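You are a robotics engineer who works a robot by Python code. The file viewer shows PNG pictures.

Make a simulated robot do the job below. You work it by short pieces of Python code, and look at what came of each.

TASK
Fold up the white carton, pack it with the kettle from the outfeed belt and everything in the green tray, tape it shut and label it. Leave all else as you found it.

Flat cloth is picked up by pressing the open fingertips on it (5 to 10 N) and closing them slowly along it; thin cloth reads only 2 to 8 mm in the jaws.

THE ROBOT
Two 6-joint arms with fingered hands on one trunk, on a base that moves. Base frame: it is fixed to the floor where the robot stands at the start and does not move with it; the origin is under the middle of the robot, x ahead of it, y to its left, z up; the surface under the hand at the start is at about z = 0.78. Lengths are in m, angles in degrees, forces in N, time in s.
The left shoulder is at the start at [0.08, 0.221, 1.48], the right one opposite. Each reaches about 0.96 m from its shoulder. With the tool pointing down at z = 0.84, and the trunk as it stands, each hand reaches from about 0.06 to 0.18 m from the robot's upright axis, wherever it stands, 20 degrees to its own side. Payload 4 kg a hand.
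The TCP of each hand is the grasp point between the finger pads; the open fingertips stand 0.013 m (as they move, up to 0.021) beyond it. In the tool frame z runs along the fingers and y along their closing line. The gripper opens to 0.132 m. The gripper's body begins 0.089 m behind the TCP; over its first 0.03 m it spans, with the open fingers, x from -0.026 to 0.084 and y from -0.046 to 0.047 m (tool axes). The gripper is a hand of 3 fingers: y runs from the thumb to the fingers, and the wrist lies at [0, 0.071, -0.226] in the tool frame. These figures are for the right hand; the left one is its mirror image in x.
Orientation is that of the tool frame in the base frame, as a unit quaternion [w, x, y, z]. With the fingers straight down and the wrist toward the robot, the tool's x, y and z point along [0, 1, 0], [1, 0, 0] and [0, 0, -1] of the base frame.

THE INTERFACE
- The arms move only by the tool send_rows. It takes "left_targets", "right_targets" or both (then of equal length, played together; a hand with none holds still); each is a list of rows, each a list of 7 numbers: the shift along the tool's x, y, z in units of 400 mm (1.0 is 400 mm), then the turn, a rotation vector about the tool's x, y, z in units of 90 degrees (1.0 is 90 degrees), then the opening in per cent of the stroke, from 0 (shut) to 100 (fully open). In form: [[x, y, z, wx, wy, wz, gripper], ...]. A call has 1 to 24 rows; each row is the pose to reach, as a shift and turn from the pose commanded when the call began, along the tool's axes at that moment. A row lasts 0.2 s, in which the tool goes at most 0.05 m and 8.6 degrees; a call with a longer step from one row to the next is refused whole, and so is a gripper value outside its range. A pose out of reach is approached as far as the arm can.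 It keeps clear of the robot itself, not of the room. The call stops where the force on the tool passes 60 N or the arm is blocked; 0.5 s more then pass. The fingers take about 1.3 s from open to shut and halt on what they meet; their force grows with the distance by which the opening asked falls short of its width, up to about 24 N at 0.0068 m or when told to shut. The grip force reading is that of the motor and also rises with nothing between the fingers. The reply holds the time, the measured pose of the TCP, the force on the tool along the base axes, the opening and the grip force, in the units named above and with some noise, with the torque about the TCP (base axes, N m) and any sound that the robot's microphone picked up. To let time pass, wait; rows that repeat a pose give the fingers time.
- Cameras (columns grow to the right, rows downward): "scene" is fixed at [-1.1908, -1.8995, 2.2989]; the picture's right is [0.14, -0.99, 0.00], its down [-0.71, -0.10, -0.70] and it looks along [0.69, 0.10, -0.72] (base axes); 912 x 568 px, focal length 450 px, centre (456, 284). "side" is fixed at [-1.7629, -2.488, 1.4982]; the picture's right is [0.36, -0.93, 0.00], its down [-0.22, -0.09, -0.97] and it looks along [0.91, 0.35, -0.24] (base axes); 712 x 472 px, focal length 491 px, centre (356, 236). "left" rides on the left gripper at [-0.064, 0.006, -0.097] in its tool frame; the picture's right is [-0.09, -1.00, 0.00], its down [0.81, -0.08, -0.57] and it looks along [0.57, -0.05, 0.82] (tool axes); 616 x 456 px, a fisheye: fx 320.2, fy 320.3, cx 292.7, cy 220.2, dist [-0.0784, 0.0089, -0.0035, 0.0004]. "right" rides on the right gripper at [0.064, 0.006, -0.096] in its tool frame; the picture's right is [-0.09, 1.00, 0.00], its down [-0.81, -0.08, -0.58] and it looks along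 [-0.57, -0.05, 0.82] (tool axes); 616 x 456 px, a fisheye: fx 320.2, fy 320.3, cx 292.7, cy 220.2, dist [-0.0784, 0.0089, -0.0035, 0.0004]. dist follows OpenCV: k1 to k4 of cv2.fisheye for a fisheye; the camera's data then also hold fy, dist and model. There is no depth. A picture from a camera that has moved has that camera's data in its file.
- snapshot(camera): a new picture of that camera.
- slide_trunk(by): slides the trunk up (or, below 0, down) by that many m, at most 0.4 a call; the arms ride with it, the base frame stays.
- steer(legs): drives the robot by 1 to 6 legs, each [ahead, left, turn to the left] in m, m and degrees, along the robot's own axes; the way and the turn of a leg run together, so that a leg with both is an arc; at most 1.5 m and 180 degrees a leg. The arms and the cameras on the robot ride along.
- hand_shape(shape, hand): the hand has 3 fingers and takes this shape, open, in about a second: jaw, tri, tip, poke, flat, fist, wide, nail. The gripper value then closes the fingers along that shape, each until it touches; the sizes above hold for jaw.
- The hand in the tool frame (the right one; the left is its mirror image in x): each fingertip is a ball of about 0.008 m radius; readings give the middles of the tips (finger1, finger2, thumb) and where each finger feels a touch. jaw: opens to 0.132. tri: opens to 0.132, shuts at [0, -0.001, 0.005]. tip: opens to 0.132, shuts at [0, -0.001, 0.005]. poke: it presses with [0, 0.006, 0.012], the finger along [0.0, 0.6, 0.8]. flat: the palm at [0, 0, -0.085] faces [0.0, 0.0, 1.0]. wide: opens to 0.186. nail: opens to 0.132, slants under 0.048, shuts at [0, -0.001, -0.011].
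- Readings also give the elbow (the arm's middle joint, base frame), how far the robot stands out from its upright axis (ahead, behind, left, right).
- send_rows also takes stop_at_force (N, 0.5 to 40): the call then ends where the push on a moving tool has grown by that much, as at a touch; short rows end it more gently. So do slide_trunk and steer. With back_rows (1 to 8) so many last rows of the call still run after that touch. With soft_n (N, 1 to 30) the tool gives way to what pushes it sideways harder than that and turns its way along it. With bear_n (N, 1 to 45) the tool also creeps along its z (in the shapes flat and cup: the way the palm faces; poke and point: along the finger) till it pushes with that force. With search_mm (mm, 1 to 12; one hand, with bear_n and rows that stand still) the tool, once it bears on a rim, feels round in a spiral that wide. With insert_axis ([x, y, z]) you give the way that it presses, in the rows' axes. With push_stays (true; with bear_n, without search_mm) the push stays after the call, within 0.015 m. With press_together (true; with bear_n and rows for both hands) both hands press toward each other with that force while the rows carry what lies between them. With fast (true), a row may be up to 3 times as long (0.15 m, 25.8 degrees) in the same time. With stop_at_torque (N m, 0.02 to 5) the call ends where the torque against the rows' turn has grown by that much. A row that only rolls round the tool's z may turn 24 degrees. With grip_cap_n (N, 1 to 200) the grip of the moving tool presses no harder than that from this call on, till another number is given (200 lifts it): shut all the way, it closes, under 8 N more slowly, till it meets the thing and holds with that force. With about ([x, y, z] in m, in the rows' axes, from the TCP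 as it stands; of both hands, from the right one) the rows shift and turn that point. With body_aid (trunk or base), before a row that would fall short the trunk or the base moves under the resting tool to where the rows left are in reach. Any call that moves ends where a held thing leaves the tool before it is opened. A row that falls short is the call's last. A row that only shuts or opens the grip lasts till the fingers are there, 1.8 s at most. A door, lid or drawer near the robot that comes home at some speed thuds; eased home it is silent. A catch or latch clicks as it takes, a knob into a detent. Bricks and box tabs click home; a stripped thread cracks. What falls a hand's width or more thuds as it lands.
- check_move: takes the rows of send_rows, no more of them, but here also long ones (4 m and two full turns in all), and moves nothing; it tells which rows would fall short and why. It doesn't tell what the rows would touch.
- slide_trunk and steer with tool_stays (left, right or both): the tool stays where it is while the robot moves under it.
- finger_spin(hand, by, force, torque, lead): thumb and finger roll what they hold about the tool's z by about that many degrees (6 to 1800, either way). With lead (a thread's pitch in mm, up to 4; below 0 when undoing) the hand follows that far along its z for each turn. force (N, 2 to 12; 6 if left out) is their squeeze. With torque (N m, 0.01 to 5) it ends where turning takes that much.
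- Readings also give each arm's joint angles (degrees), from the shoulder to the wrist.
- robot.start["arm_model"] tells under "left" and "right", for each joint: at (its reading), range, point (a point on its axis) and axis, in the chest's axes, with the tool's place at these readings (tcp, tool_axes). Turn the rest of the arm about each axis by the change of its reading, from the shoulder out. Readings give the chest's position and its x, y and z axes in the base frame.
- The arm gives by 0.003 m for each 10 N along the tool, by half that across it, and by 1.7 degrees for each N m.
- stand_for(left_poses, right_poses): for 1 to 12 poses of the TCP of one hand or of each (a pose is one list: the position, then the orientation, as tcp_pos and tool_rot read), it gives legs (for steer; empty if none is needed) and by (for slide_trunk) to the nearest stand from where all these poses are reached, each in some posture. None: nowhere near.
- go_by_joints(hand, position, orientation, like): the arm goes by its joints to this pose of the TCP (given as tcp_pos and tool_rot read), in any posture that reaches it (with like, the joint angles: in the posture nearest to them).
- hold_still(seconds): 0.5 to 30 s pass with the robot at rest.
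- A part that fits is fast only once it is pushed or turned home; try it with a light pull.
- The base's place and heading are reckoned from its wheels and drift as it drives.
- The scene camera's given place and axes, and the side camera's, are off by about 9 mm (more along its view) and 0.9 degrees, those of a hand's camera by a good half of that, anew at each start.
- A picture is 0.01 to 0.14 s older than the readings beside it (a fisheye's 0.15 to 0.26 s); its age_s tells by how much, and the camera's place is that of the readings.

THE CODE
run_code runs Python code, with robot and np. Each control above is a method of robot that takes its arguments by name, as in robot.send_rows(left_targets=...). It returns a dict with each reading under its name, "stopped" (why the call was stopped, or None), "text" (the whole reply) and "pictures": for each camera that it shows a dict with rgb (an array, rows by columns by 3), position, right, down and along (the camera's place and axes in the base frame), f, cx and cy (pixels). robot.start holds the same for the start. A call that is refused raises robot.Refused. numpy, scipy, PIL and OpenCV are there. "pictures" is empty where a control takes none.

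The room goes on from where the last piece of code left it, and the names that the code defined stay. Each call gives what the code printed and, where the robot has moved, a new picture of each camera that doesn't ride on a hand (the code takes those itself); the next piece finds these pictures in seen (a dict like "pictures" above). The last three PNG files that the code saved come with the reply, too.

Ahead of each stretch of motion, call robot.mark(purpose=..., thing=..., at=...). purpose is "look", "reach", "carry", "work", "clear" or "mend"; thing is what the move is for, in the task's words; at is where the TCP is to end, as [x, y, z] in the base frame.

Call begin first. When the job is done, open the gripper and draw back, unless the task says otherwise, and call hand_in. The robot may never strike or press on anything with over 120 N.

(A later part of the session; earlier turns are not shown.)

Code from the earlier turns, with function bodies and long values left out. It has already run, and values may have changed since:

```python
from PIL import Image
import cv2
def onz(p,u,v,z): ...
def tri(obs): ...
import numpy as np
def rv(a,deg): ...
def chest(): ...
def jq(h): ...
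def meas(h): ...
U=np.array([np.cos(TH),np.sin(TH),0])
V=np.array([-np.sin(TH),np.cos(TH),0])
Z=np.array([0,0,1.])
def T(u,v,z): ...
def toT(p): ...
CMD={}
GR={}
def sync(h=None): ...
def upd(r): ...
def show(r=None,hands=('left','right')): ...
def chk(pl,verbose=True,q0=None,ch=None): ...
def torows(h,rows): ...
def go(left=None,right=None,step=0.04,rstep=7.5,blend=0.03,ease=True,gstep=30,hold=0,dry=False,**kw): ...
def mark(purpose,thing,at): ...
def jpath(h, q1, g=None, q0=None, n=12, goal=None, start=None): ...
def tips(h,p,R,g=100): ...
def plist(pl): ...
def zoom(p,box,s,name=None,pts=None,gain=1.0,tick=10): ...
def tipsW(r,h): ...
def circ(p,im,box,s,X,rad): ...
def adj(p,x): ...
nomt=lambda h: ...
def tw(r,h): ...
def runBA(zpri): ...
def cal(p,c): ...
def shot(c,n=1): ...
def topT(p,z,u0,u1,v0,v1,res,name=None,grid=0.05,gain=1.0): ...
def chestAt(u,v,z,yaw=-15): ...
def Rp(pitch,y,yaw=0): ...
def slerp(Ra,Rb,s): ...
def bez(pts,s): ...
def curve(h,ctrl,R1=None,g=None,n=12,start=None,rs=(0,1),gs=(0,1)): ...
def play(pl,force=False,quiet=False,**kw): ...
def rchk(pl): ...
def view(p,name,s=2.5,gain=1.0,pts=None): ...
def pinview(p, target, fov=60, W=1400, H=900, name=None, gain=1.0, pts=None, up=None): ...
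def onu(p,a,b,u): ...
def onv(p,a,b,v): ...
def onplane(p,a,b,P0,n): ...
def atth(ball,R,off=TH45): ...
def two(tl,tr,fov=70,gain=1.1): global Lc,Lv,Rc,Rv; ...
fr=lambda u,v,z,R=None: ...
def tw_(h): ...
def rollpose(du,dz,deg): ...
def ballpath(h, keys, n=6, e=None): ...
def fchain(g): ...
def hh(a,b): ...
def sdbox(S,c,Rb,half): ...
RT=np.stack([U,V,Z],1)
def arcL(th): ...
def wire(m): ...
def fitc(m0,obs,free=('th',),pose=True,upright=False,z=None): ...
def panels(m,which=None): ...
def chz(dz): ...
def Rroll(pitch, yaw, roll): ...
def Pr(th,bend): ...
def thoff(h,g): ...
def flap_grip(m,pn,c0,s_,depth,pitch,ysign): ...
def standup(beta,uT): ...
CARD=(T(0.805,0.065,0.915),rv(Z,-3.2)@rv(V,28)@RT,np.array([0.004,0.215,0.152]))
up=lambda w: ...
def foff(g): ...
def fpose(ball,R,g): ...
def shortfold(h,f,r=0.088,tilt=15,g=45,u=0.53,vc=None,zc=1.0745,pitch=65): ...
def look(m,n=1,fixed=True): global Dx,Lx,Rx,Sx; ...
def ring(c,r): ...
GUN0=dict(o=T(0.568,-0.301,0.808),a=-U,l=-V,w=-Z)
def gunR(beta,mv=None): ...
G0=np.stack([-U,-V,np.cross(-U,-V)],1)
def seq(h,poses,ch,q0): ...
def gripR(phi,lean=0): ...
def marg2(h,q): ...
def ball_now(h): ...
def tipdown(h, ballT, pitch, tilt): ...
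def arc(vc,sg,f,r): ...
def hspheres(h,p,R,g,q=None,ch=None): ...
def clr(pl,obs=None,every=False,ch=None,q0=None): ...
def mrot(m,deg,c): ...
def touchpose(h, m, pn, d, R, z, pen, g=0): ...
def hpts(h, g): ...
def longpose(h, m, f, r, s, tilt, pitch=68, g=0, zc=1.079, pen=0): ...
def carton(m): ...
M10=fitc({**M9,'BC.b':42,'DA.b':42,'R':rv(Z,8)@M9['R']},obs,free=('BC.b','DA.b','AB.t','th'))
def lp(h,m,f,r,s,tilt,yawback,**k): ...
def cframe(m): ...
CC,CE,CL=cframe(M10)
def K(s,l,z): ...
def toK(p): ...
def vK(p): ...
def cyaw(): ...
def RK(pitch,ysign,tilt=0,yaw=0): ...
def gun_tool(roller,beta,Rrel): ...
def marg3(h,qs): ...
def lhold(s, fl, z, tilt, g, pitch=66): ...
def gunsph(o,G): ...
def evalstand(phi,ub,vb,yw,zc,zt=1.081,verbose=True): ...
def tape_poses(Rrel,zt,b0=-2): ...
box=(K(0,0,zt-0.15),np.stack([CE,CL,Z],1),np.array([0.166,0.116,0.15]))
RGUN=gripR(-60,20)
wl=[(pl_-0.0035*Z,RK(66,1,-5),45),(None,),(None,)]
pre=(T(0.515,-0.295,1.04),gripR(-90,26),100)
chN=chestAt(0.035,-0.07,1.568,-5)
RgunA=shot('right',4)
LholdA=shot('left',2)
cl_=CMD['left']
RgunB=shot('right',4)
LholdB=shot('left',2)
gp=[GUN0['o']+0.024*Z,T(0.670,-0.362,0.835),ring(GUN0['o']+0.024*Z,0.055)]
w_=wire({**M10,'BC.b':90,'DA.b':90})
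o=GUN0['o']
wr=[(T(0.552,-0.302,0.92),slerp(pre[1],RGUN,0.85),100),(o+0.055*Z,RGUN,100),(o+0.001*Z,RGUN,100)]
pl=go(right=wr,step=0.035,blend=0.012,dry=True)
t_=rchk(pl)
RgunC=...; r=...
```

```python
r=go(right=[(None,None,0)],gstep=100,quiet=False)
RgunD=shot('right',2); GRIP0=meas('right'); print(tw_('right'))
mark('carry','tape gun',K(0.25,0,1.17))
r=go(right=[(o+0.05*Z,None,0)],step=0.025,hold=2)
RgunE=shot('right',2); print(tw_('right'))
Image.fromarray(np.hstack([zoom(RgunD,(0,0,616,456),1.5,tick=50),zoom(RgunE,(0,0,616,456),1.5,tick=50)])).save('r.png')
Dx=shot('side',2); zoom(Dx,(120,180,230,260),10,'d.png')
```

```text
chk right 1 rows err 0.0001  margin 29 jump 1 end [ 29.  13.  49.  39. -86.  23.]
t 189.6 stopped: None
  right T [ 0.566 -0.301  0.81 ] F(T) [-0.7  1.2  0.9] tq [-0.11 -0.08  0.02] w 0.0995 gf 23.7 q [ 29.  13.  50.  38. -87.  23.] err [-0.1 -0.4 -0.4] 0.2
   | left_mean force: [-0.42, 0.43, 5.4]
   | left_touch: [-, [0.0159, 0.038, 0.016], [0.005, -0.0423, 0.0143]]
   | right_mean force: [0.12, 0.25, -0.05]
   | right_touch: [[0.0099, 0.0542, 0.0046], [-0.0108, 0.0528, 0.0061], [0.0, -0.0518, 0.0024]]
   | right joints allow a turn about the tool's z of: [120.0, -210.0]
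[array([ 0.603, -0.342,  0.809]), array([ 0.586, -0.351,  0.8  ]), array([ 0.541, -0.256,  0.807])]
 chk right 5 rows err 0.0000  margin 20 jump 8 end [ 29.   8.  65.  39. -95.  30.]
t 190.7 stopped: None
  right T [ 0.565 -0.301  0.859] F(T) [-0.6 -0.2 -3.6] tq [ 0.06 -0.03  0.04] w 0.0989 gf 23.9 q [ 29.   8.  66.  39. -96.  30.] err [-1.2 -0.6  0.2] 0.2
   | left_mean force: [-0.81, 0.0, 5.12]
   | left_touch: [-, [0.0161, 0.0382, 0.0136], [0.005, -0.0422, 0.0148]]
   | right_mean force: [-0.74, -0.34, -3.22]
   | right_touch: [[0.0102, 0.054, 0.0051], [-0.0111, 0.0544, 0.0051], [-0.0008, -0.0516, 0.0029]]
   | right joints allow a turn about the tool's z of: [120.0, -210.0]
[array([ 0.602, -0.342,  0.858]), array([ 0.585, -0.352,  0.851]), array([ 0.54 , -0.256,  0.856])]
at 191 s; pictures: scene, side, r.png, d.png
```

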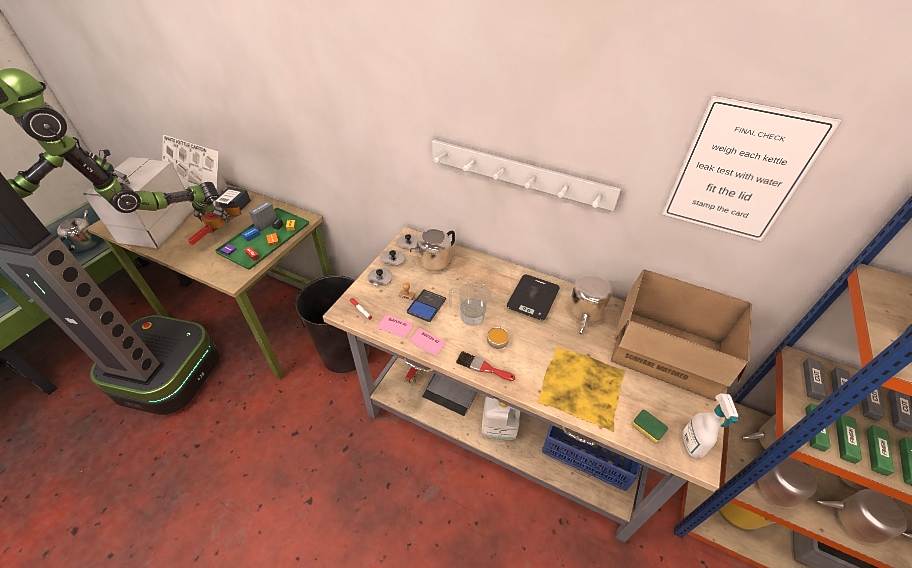

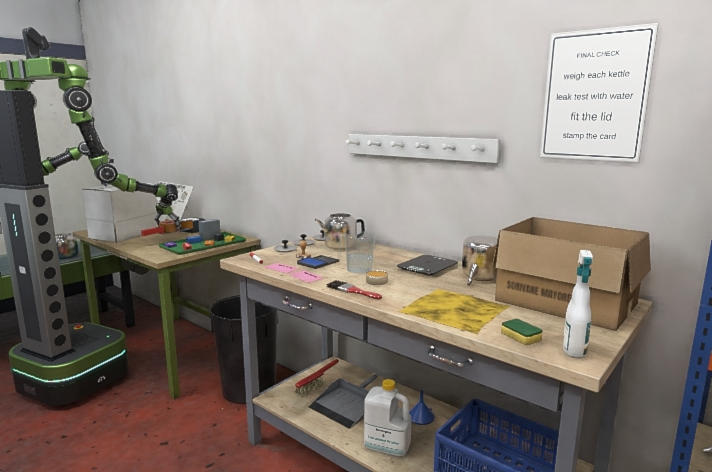

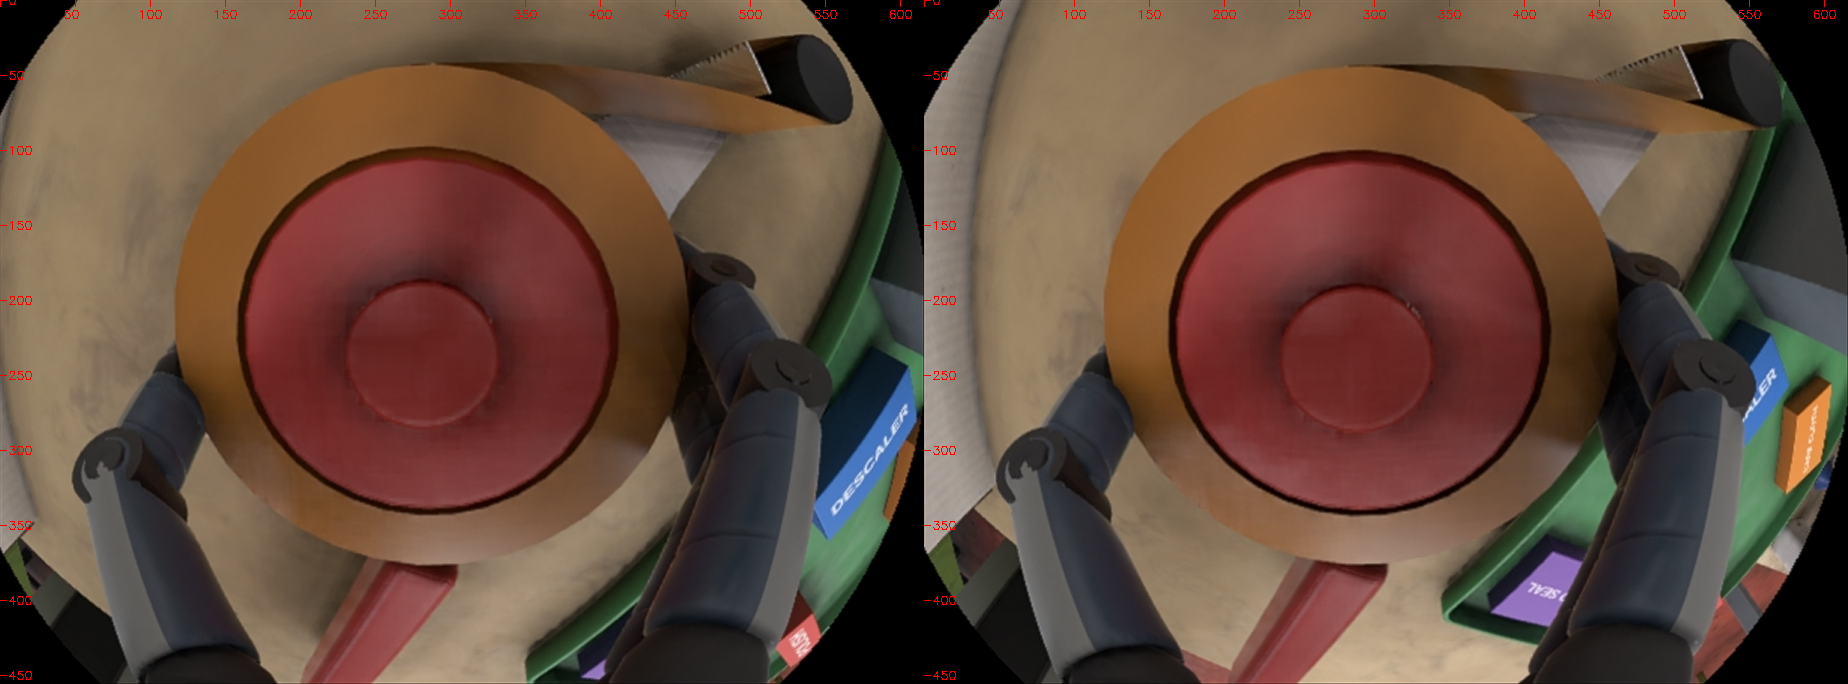

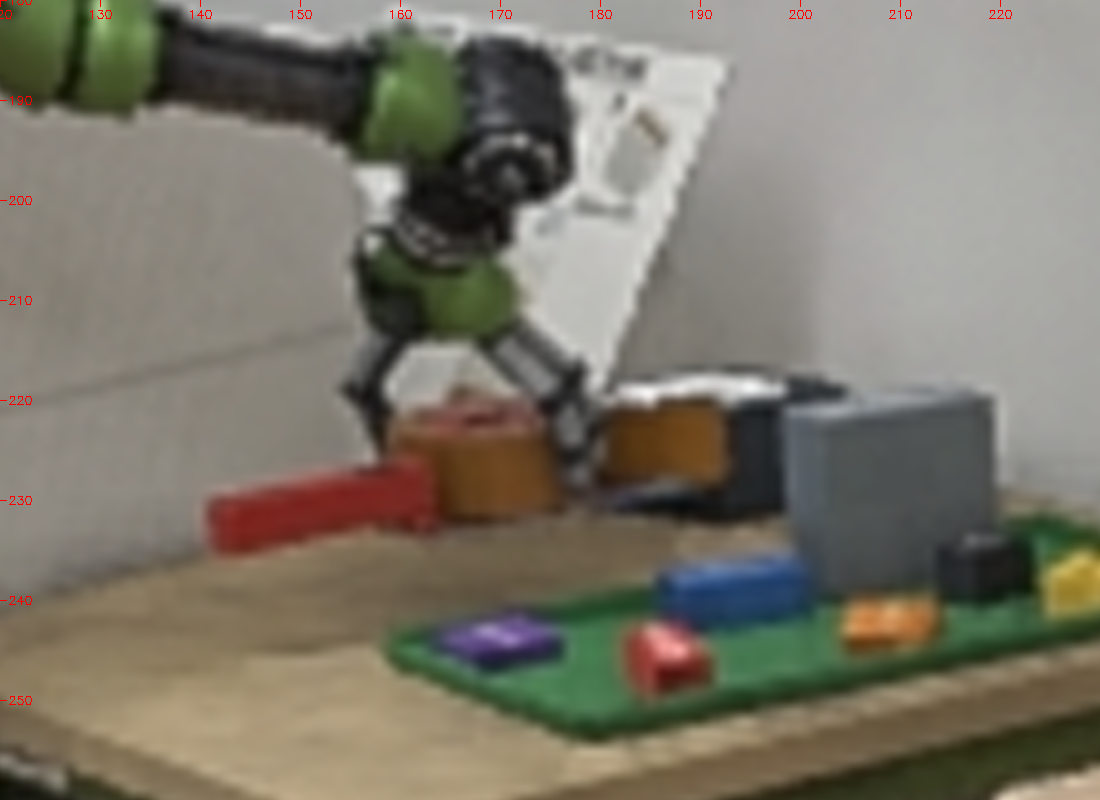

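```python
def circ(c,ax1,ax2,r,n=33): return np.array([c+r*(np.cos(t)*ax1+np.sin(t)*ax2) for t in np.linspace(0,2*np.pi,n)])
GD=dict(R=0.0545,hub=0.0375,w=0.024,rr=0.012,rw=0.026,ra=-0.103,rl=0.059)
def gunlines(o,G,D_=None):
    D_=D_ or GD; a,l,w=G.T; rc=o+a*D_['ra']+l*D_['rl']
    L_=[circ(o+w*D_['w'],a,l,D_['R']),circ(o+w*D_['w'],a,l,D_['hub']),circ(rc+w*D_['rw'],a,l,D_['rr'],17),circ(rc-w*D_['rw'],a,l,D_['rr'],17)]
    L_+=[np.array([o+a*x+l*y+w*0.015 for x,y in ((0.19,0.015),(0.058,0.015),(0.058,0.038),(0.19,0.038))])]
    if 'ba' in D_: L_+=[np.array([o+a*D_['ba']+l*D_['bl']+w*z for z in (-0.025,0.025)])]
    return L_
ims=[zoom(RgunC,(100,0,600,456),1.8,tick=50,gain=1.5,pts=gunlines(o,G0))]
pg,Rg_=GRIP0; GT=(Rg_.T@(o-pg),Rg_.T@G0)
def gunnow(pR=None):
    p,R=pR or meas('right'); return p+R@GT[0],R@GT[1]
ims.append(zoom(RgunE,(100,0,600,456),1.8,tick=50,gain=1.5,pts=gunlines(*gunnow())))
Image.fromarray(np.hstack(ims)).save('a.png')
Image.fromarray(np.hstack([zoom(p_,(430,10,590,110),5.5,gain=1.7) for p_ in (RgunC,RgunE)])).save('b.png')
print(toT(meas('left')[0]),toT(CMD['left'][0]))
```

```text
[0.413 0.012 1.097] [0.411 0.014 1.091]
at 191 s; pictures: a.png, b.png
```

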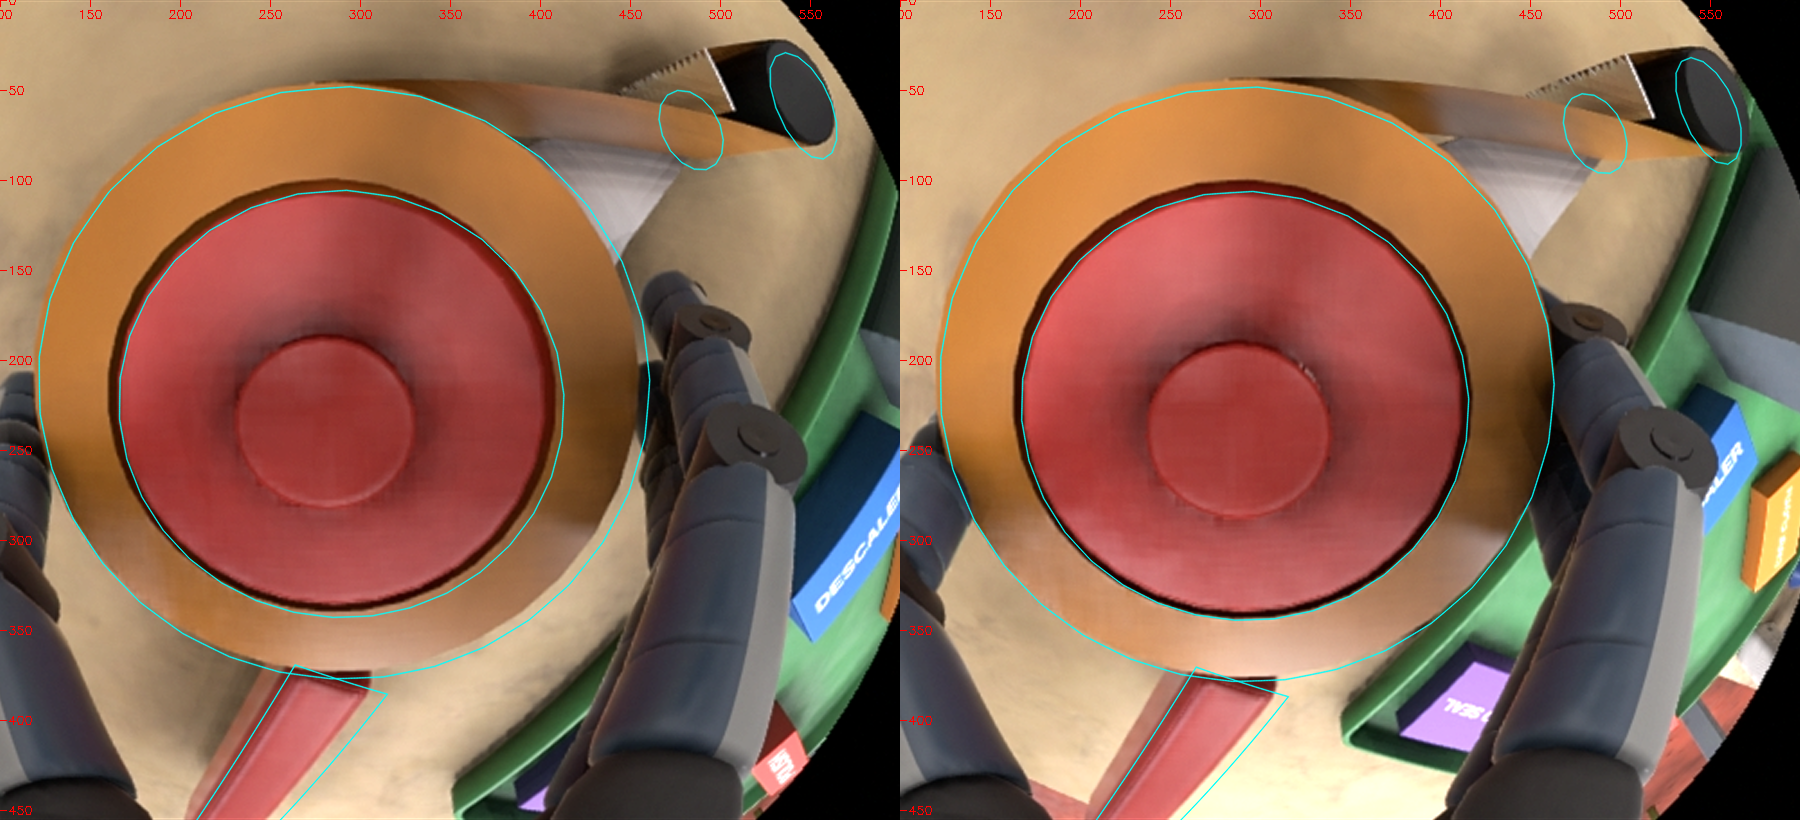

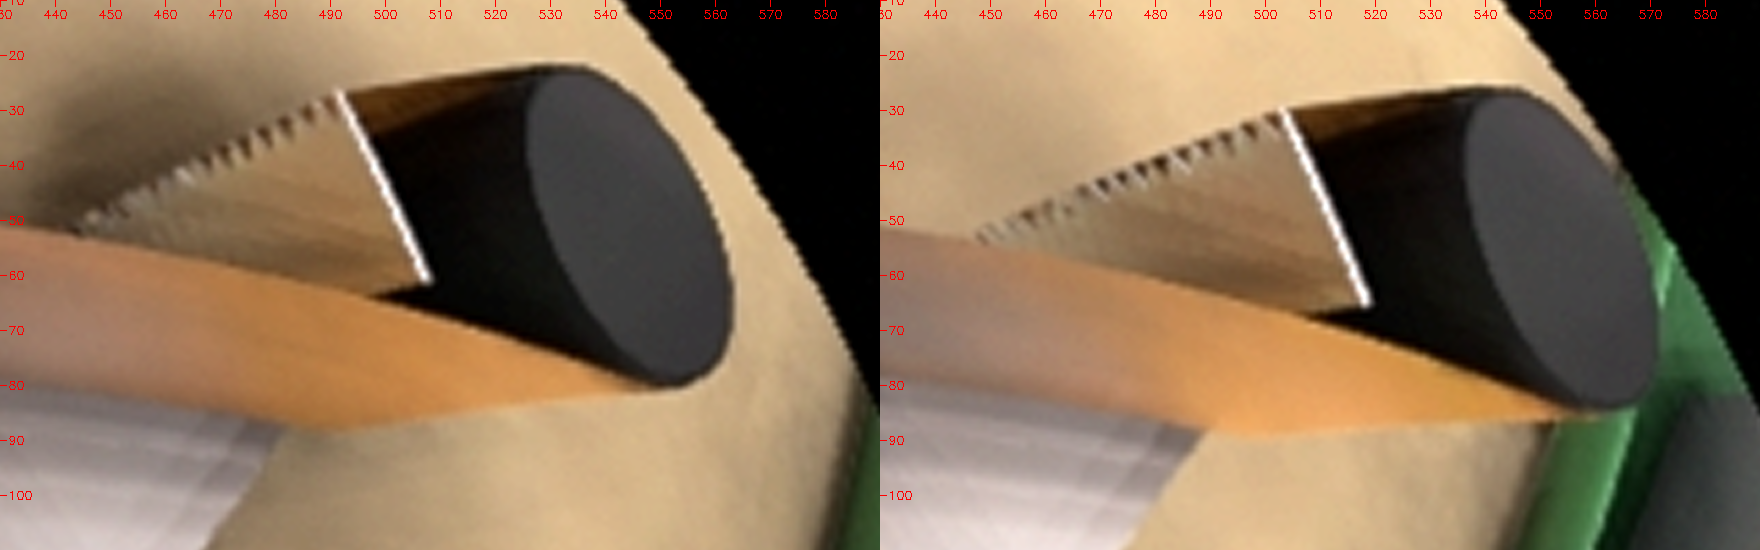

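```python
rc_=onz(RgunC,544.5,51,0.835); bt=onz(RgunC,491.5,26,0.833); bb=onz(RgunC,508,61,0.833)
print('roller',toT(rc_),'blade tip rel (a,l)',(G0.T@(bt-rc_)).round(4),'base',(G0.T@(bb-rc_)).round(4))
CMD['left']=(meas('left')[0]-0.0018*Z,CMD['left'][1])
Lx=shot('left',3)
def seamfit(p,rows,x0,z,half=25):
    g=p['rgb'].astype(float).mean(2); pts=[]
    for y in rows:
        xc=int(x0(y)); seg=cv2.GaussianBlur(g[y-1:y+2,xc-half:xc+half].mean(0)[None],(0,0),1)[0]; i=seg.argmin()
        w=np.clip(np.median(seg)-seg,0,None); w[:max(i-5,0)]=0; w[i+6:]=0; x=xc-half+(w*np.arange(len(w))).sum()/w.sum(); pts.append(onz(p,x,y,z))
    return np.array(pts)
sp=seamfit(Lx,range(10,370,30),lambda y:293-y*25/383,1.0795); print(np.array([toK(x) for x in sp]).round(4))
print('near end',toK(onz(Lx,269,386,1.080)))
view(Lx,'l.png',2)
```

```text
roller [ 0.671 -0.357  0.835] blade tip rel (a,l) [ 0.009 -0.025 -0.002] base [ 0.018 -0.015 -0.002]
[[ 0.035  0.004  1.079]
 [ 0.017  0.004  1.079]
 [ 0.001  0.004  1.079]
 [-0.013  0.003  1.079]
 [-0.027  0.003  1.079]
 [-0.041  0.002  1.079]
 [-0.054  0.002  1.079]
 [-0.068  0.002  1.079]
 [-0.082  0.001  1.079]
 [-0.096  0.001  1.079]
 [-0.113  0.001  1.079]
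 [-0.131  0.     1.079]]
near end [-0.163 -0.002  1.08 ]
at 191 s; pictures: l.png
```

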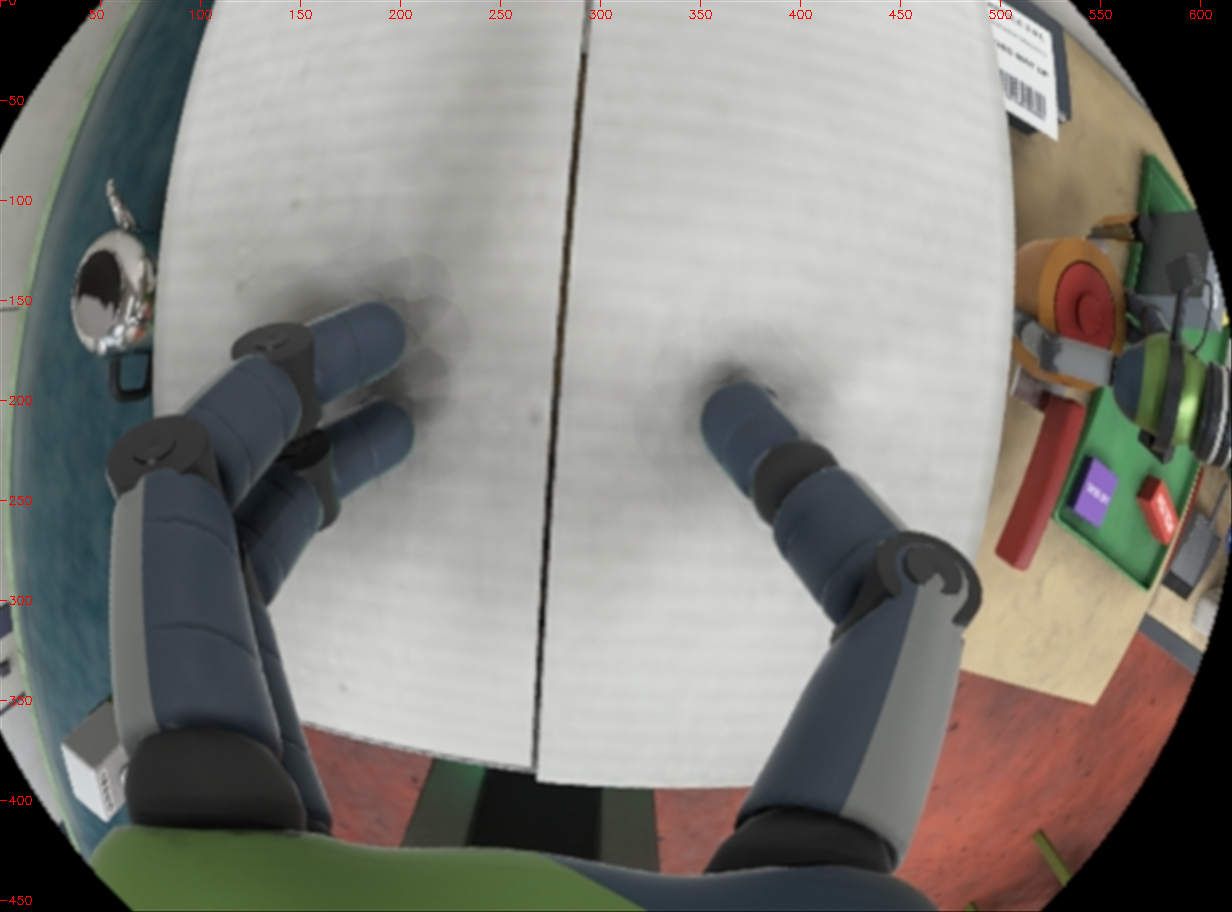

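```python
CC=CC+0.0036*CL; CE=rv(Z,1.3)@CE; CL=np.cross(Z,CE)
Sx=shot('scene',2); Dx=shot('side',2)
print('column top front corner',toT(tri([(Sx,54,235),(Dx,48,185)])[0]) if isinstance(tri([(Sx,54,235),(Dx,48,185)]),tuple) else toT(tri([(Sx,54,235),(Dx,48,185)])))
ROL=(-0.1045,0.0575); GD.update(ra=ROL[0],rl=ROL[1],ba=ROL[0]+0.009,bl=ROL[1]-0.025)
def gp_(s,z,beta,lat=0):
    G=gunR(beta,-CE); oc=K(s,lat,z)-G@np.array([ROL[0],ROL[1],0]); R=G@GT[1].T; return (oc-R@GT[0],R,0)
def gunsph(o,G):
    S_=[[a,0.026,0,0.019] for a in np.linspace(0.07,0.178,8)]+[[0.03*np.cos(t),0.03*np.sin(t),0,0.027] for t in np.linspace(0,6.28,9)[:-1]]+[[ROL[0],ROL[1],w_,0.013] for w_ in (-0.015,0,0.015)]
    S_=np.array(S_); return o+S_[:,:3]@G.T,S_[:,3]
def rollerK():
    o_,G=gunnow(); rc=o_+G@np.array([ROL[0],ROL[1],0]); return toK(rc).round(4),round(float(np.degrees(np.arctan2(-G[:,0]@CE,G[2,0]))),1)
zt=1.0805
box=(K(0,0,zt-0.15),np.stack([CE,CL,Z],1),np.array([0.166,0.116,0.15]))
tp=[gp_(*x) for x in ((0.20,zt+0.03,-2),(0.19,zt-0.052,-2),(0.178,zt,0),(0.166,zt+0.012,3),(0.03,zt+0.012,8),(-0.06,zt+0.012,30),(-0.166,zt+0.012,52),(-0.178,zt,58),(-0.178,zt-0.05,58),(-0.18,zt-0.05,35),(-0.19,zt-0.05,15))]
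e,m_,qs=seq('right',[x[:2] for x in tp],chest(),np.array([-5,40,50,100,-50,140.])); print(e,marg3('right',qs))
LP=[(*CMD['left'],45),(K(-0.01,0.088,zt+0.012),RK(66,1,28),0)]
e3,m3,qs3=seq('left',[x[:2] for x in LP],chest(),jq('left')); print(e3,qs3)
for i,((p,R,g),q) in enumerate(zip(tp,qs)):
    j=0 if i<5 else 1; SL=hspheres('left',*LP[j],qs3[j]); SR=hspheres('right',p,R,76,q); SG=gunsph(*gunnow((p,R)))
    print(i,q.round(0),'hands %.3f gun-left %.3f r-box %.3f(%d) r-card %.3f handle end'%(hh(SL,SR)[0],hh(SL,SG)[0],*sdbox(SR,*box),sdbox(SR,*CARD)[0]),toT(SG[0][7]))
QS=qs
```

```text
column top front corner [-0.012 -0.199  1.154]
0.00015861211532185626 [102.519  21.447  20.453  29.609  23.071  22.145]
0.00013998199357381427 [array([-36.189, -14.466, 128.959,  15.715, -75.495, 120.465]), array([  7.753, -18.515, 121.181,  68.546, -80.552,  84.739])]
0 [ -3.  27.  69.  90. -46. 150.] hands 0.108 gun-left 0.225 r-box 0.097(13) r-card 0.153 handle end [0.705 0.083 1.392]
1 [ -3.  27.  54. 104. -48. 131.] hands 0.105 gun-left 0.225 r-box 0.025(21) r-card 0.108 handle end [0.695 0.081 1.31 ]
2 [ -3.  22.  71.  95. -46. 143.] hands 0.108 gun-left 0.201 r-box 0.060(13) r-card 0.150 handle end [0.674 0.075 1.363]
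3 [ -3.  19.  77.  95. -46. 144.] hands 0.108 gun-left 0.182 r-box 0.069(13) r-card 0.171 handle end [0.648 0.069 1.376]
4 [ -3.  -4. 105.  95. -46. 144.] hands 0.032 gun-left 0.038 r-box 0.069(13) r-card 0.291 handle end [0.491 0.031 1.377]
5 [ -4. -25. 117. 119. -55. 105.] hands 0.069 gun-left 0.046 r-box 0.065(13) r-card 0.404 handle end [ 0.301 -0.014  1.353]
6 [ -4. -44. 118. 133. -80.  70.] hands 0.162 gun-left 0.120 r-box 0.066(13) r-card 0.527 handle end [ 0.111 -0.06   1.291]
7 [ -4. -45. 113. 134. -87.  62.] hands 0.180 gun-left 0.137 r-box 0.066(13) r-card 0.539 handle end [ 0.081 -0.068  1.257]
8 [ -4. -41. 103. 134. -92.  57.] hands 0.175 gun-left 0.143 r-box 0.043(42) r-card 0.515 handle end [ 0.081 -0.068  1.207]
9 [ -4. -41. 113. 131. -70.  81.] hands 0.124 gun-left 0.111 r-box 0.031(42) r-card 0.485 handle end [ 0.163 -0.048  1.28 ]
10 [ -4. -40. 118. 119. -54. 106.] hands 0.096 gun-left 0.089 r-box 0.022(42) r-card 0.460 handle end [ 0.244 -0.028  1.312]
at 191 s; pictures: none, as the robot has not moved
```

```python
PRN=(T(0.775,-0.228,0.825),RT,np.array([0.085,0.075,0.045])); LIDB=(T(0.715,-0.495,0.845),RT,np.array([0.07,0.035,0.065]))
def gclr(pl,obs):
    chk(pl,False); best={}
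    for i,((p,R,g),q) in enumerate(zip(pl['right'],chk.qs['right'])):
        SG=gunsph(*gunnow((p,R))); SL=hspheres('left',*(pl['left'][i] if 'left' in pl else (*CMD['left'],GR['left'])),chk.qs['left'][i] if 'left' in pl else jq('left'))
        vals={k:sdbox(SG,*o_) for k,o_ in obs.items()}; vals['left']=hh(SG,SL)
        for k,v in vals.items():
            if k not in best or v[0]<best[k][0]: best[k]=(round(float(v[0]),3),'row',i,int(v[1]))
    print(' gun clear:',best); return best
s0=gp_(0.205,zt+0.02,-2); s1=gp_(0.192,zt-0.05,-2)
p0,R0_=CMD['right']
wr=curve('right',[p0+0.16*Z+0.01*U,s0[0]-0.16*CL+0.035*Z+0.0*CE,s0[0]],s0[1],0,n=14,rs=(0.04,0.95))+[(s1[0]+0.008*CE+0.02*Z,s1[1],0),s1]
pl=go(right=wr,step=0.04,blend=0.01,dry=True); OBS={'box':box,'card':CARD,'prn':PRN,'lid':LIDB}
clr(pl,OBS); gclr(pl,OBS); print(np.array(chk.qs['right']).round(0)); rchk(pl)
```

```text
chk right 20 rows err 0.0001  margin 6 jump 10 end [ -3.  27.  54. 103. -48. 131.]
 clear: {'r-box': (0.05, 'row', 19, 'sph', 21)}
 gun clear: {'box': (0.013, 'row', 19, 16), 'card': (0.123, 'row', 19, 13), 'prn': (0.044, 'row', 1, 16), 'lid': (0.089, 'row', 1, 18), 'left': (0.119, 'row', 7, 7)}
[[  29.    8.   67.   39.  -97.   33.]
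 [  28.    9.   72.   43. -102.   40.]
 [  28.   11.   73.   48. -106.   50.]
 [  27.   13.   74.   53. -108.   60.]
 [  26.   16.   74.   58. -109.   70.]
 [  25.   18.   73.   64. -108.   80.]
 [  23.   21.   73.   69. -106.   89.]
 [  21.   23.   72.   73. -102.   98.]
 [  20.   25.   70.   77.  -98.  105.]
 [  17.   27.   69.   80.  -93.  112.]
 [  15.   28.   68.   82.  -88.  119.]
 [  13.   29.   67.   84.  -82.  125.]
 [  10.   30.   66.   86.  -76.  130.]
 [   8.   30.   66.   88.  -69.  136.]
 [   5.   30.   66.   89.  -62.  140.]
 [   2.   29.   66.   91.  -55.  145.]
 [  -2.   28.   66.   92.  -48.  147.]
 [  -3.   28.   61.   96.  -46.  141.]
 [  -3.   28.   56.  102.  -47.  133.]
 [  -3.   27.   54.  103.  -48.  131.]]
 RCHK: every row is in reach
right fingertips at the last pose, as now bent (base frame): [[0.669, -0.101, 1.093], [0.659, -0.093, 1.113], [0.766, -0.101, 1.158]]
at 191 s; pictures: scene, side
```

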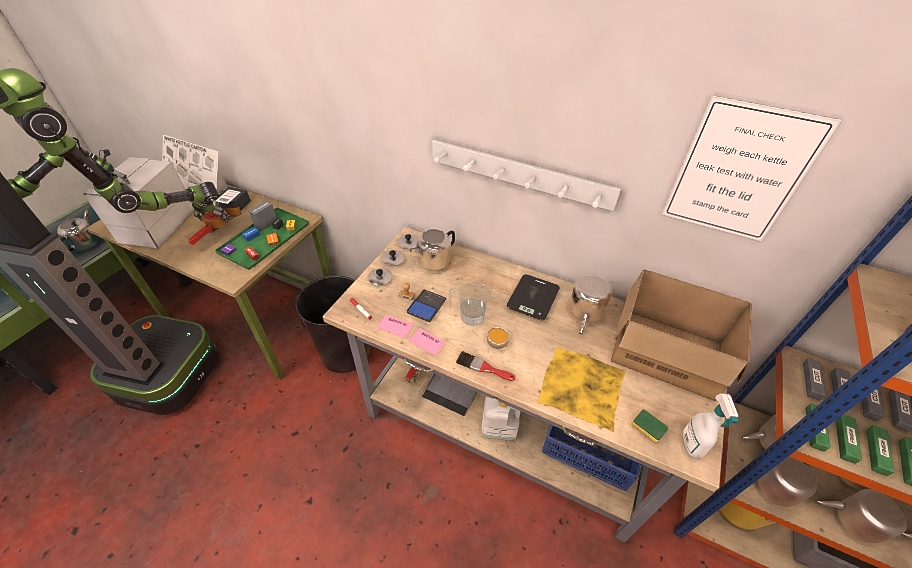

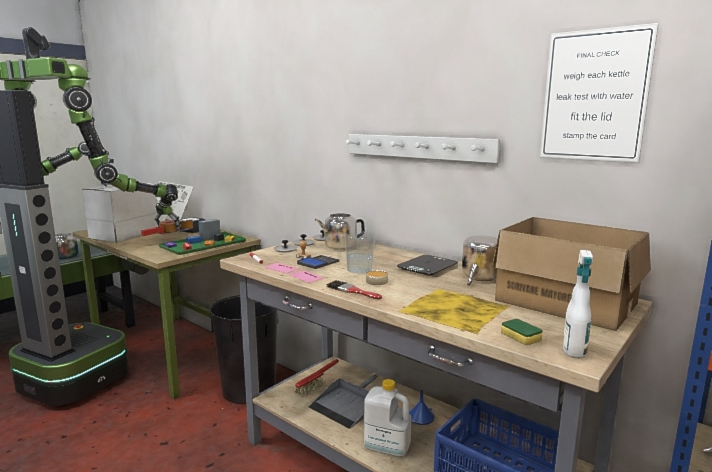

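```python
def track(pa,pb,box_):
    x0,y0,x1,y1=box_; A=cv2.cvtColor(pa['rgb'],cv2.COLOR_RGB2GRAY); B=cv2.cvtColor(pb['rgb'],cv2.COLOR_RGB2GRAY)
    X0,Y0=max(x0-40,0),max(y0-30,0); rs=cv2.matchTemplate(B[Y0:y1+40,X0:x1+40],A[y0:y1,x0:x1],cv2.TM_CCOEFF_NORMED); j,i=np.unravel_index(rs.argmax(),rs.shape); return X0+i-x0,Y0+j-y0,round(float(rs.max()),2)
pL,RL_=CMD['left']; lt=(pL-0.004*Z,RK(66,1,-3.8,-1.3),45)
rows=pl['right']; n1=8
pl1={'right':rows[:n1],'left':[(pL+(lt[0]-pL)*s,slerp(RL_,lt[1],s),45) for s in np.linspace(0.25,1,4)]+[lt]*(n1-4)}
mark('carry','tape gun',s1[0])
r=play(pl1)
Rx=shot('right'); dx=track(RgunE,Rx,(495,35,560,80)); print('roller shift px',dx)
if not r['bad'] and abs(dx[0])<10 and abs(dx[1])<10:
    r=play({'right':rows[n1:]+[rows[-1]]})
look(None); print(rollerK(), track(RgunE,Rx,(495,35,560,80)))
view(Rx,'r.png',2,pts=gunlines(*gunnow())+[np.array([K(-0.166,0,zt),K(0.166,0,zt),K(0.166,0,zt-0.1)]),np.array([K(0.166,0.116,zt),K(0.166,-0.116,zt),K(0.166,-0.116,zt-0.1)])])
```

```text
chk right 8 rows err 0.0000  margin 6 jump 10 end [  21.   23.   72.   73. -102.   98.]
 chk left 8 rows err 0.0001  margin 18 jump 1 end [-35. -15. 128.  17. -75. 119.]
t 192.9 stopped: None
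  right T [ 0.65  -0.191  1.076] F(T) [ 0.2 -0.3 -5. ] tq [-0.01 -0.03 -0.01] w 0.0982 gf 24.2 q [  22.   22.   73.   73. -103.   98.] err [ 1.6  1.3 -0.2] 0.2
  left T [0.413 0.012 1.095] F(T) [-1.4 -0.3  8.5] tq [-0.05  0.06  0.04] w 0.0595 gf 0.0 q [-36. -15. 130.  16. -76. 120.] err [-0.3  0.4  4.3] 0.2
   | left_touch: [-, [0.016, 0.0379, 0.0137], [0.0046, -0.0423, 0.0142]]
   | right_touch: [[0.0097, 0.0554, 0.0046], [-0.0108, 0.0538, 0.0056], [-0.0004, -0.0506, 0.0028]]
   | left joints allow a turn about the tool's z of: [50.0, -40.0]
   | right joints allow a turn about the tool's z of: [70.0, -20.0]
roller shift px (np.int64(3), np.int64(2), 0.96)
 chk right 13 rows err 0.0001  margin 17 jump 8 end [ -3.  27.  55. 103. -48. 132.]
t 196.6 stopped: None
  right T [0.717 0.086 1.134] F(T) [ 0.5 -0.6 -4.8] tq [-0.01  0.02 -0.02] w 0.098 gf 24.4 q [ -3.  26.  57. 102. -47. 132.] err [1.  1.5 0.8] 0.1
   | left_touch: [-, [0.0157, 0.0393, 0.0145], [0.0053, -0.0427, 0.0142]]
   | right_touch: [[0.0105, 0.0548, 0.0043], [-0.0104, 0.0534, 0.0045], [0.0009, -0.0517, 0.0034]]
   | right joints allow a turn about the tool's z of: [20.0, -40.0]
(array([0.193, 0.001, 1.031]), -2.0) (np.int64(4), np.int64(4), 0.94)
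at 197 s; pictures: scene, side, hands.png, a.png, r.png
```

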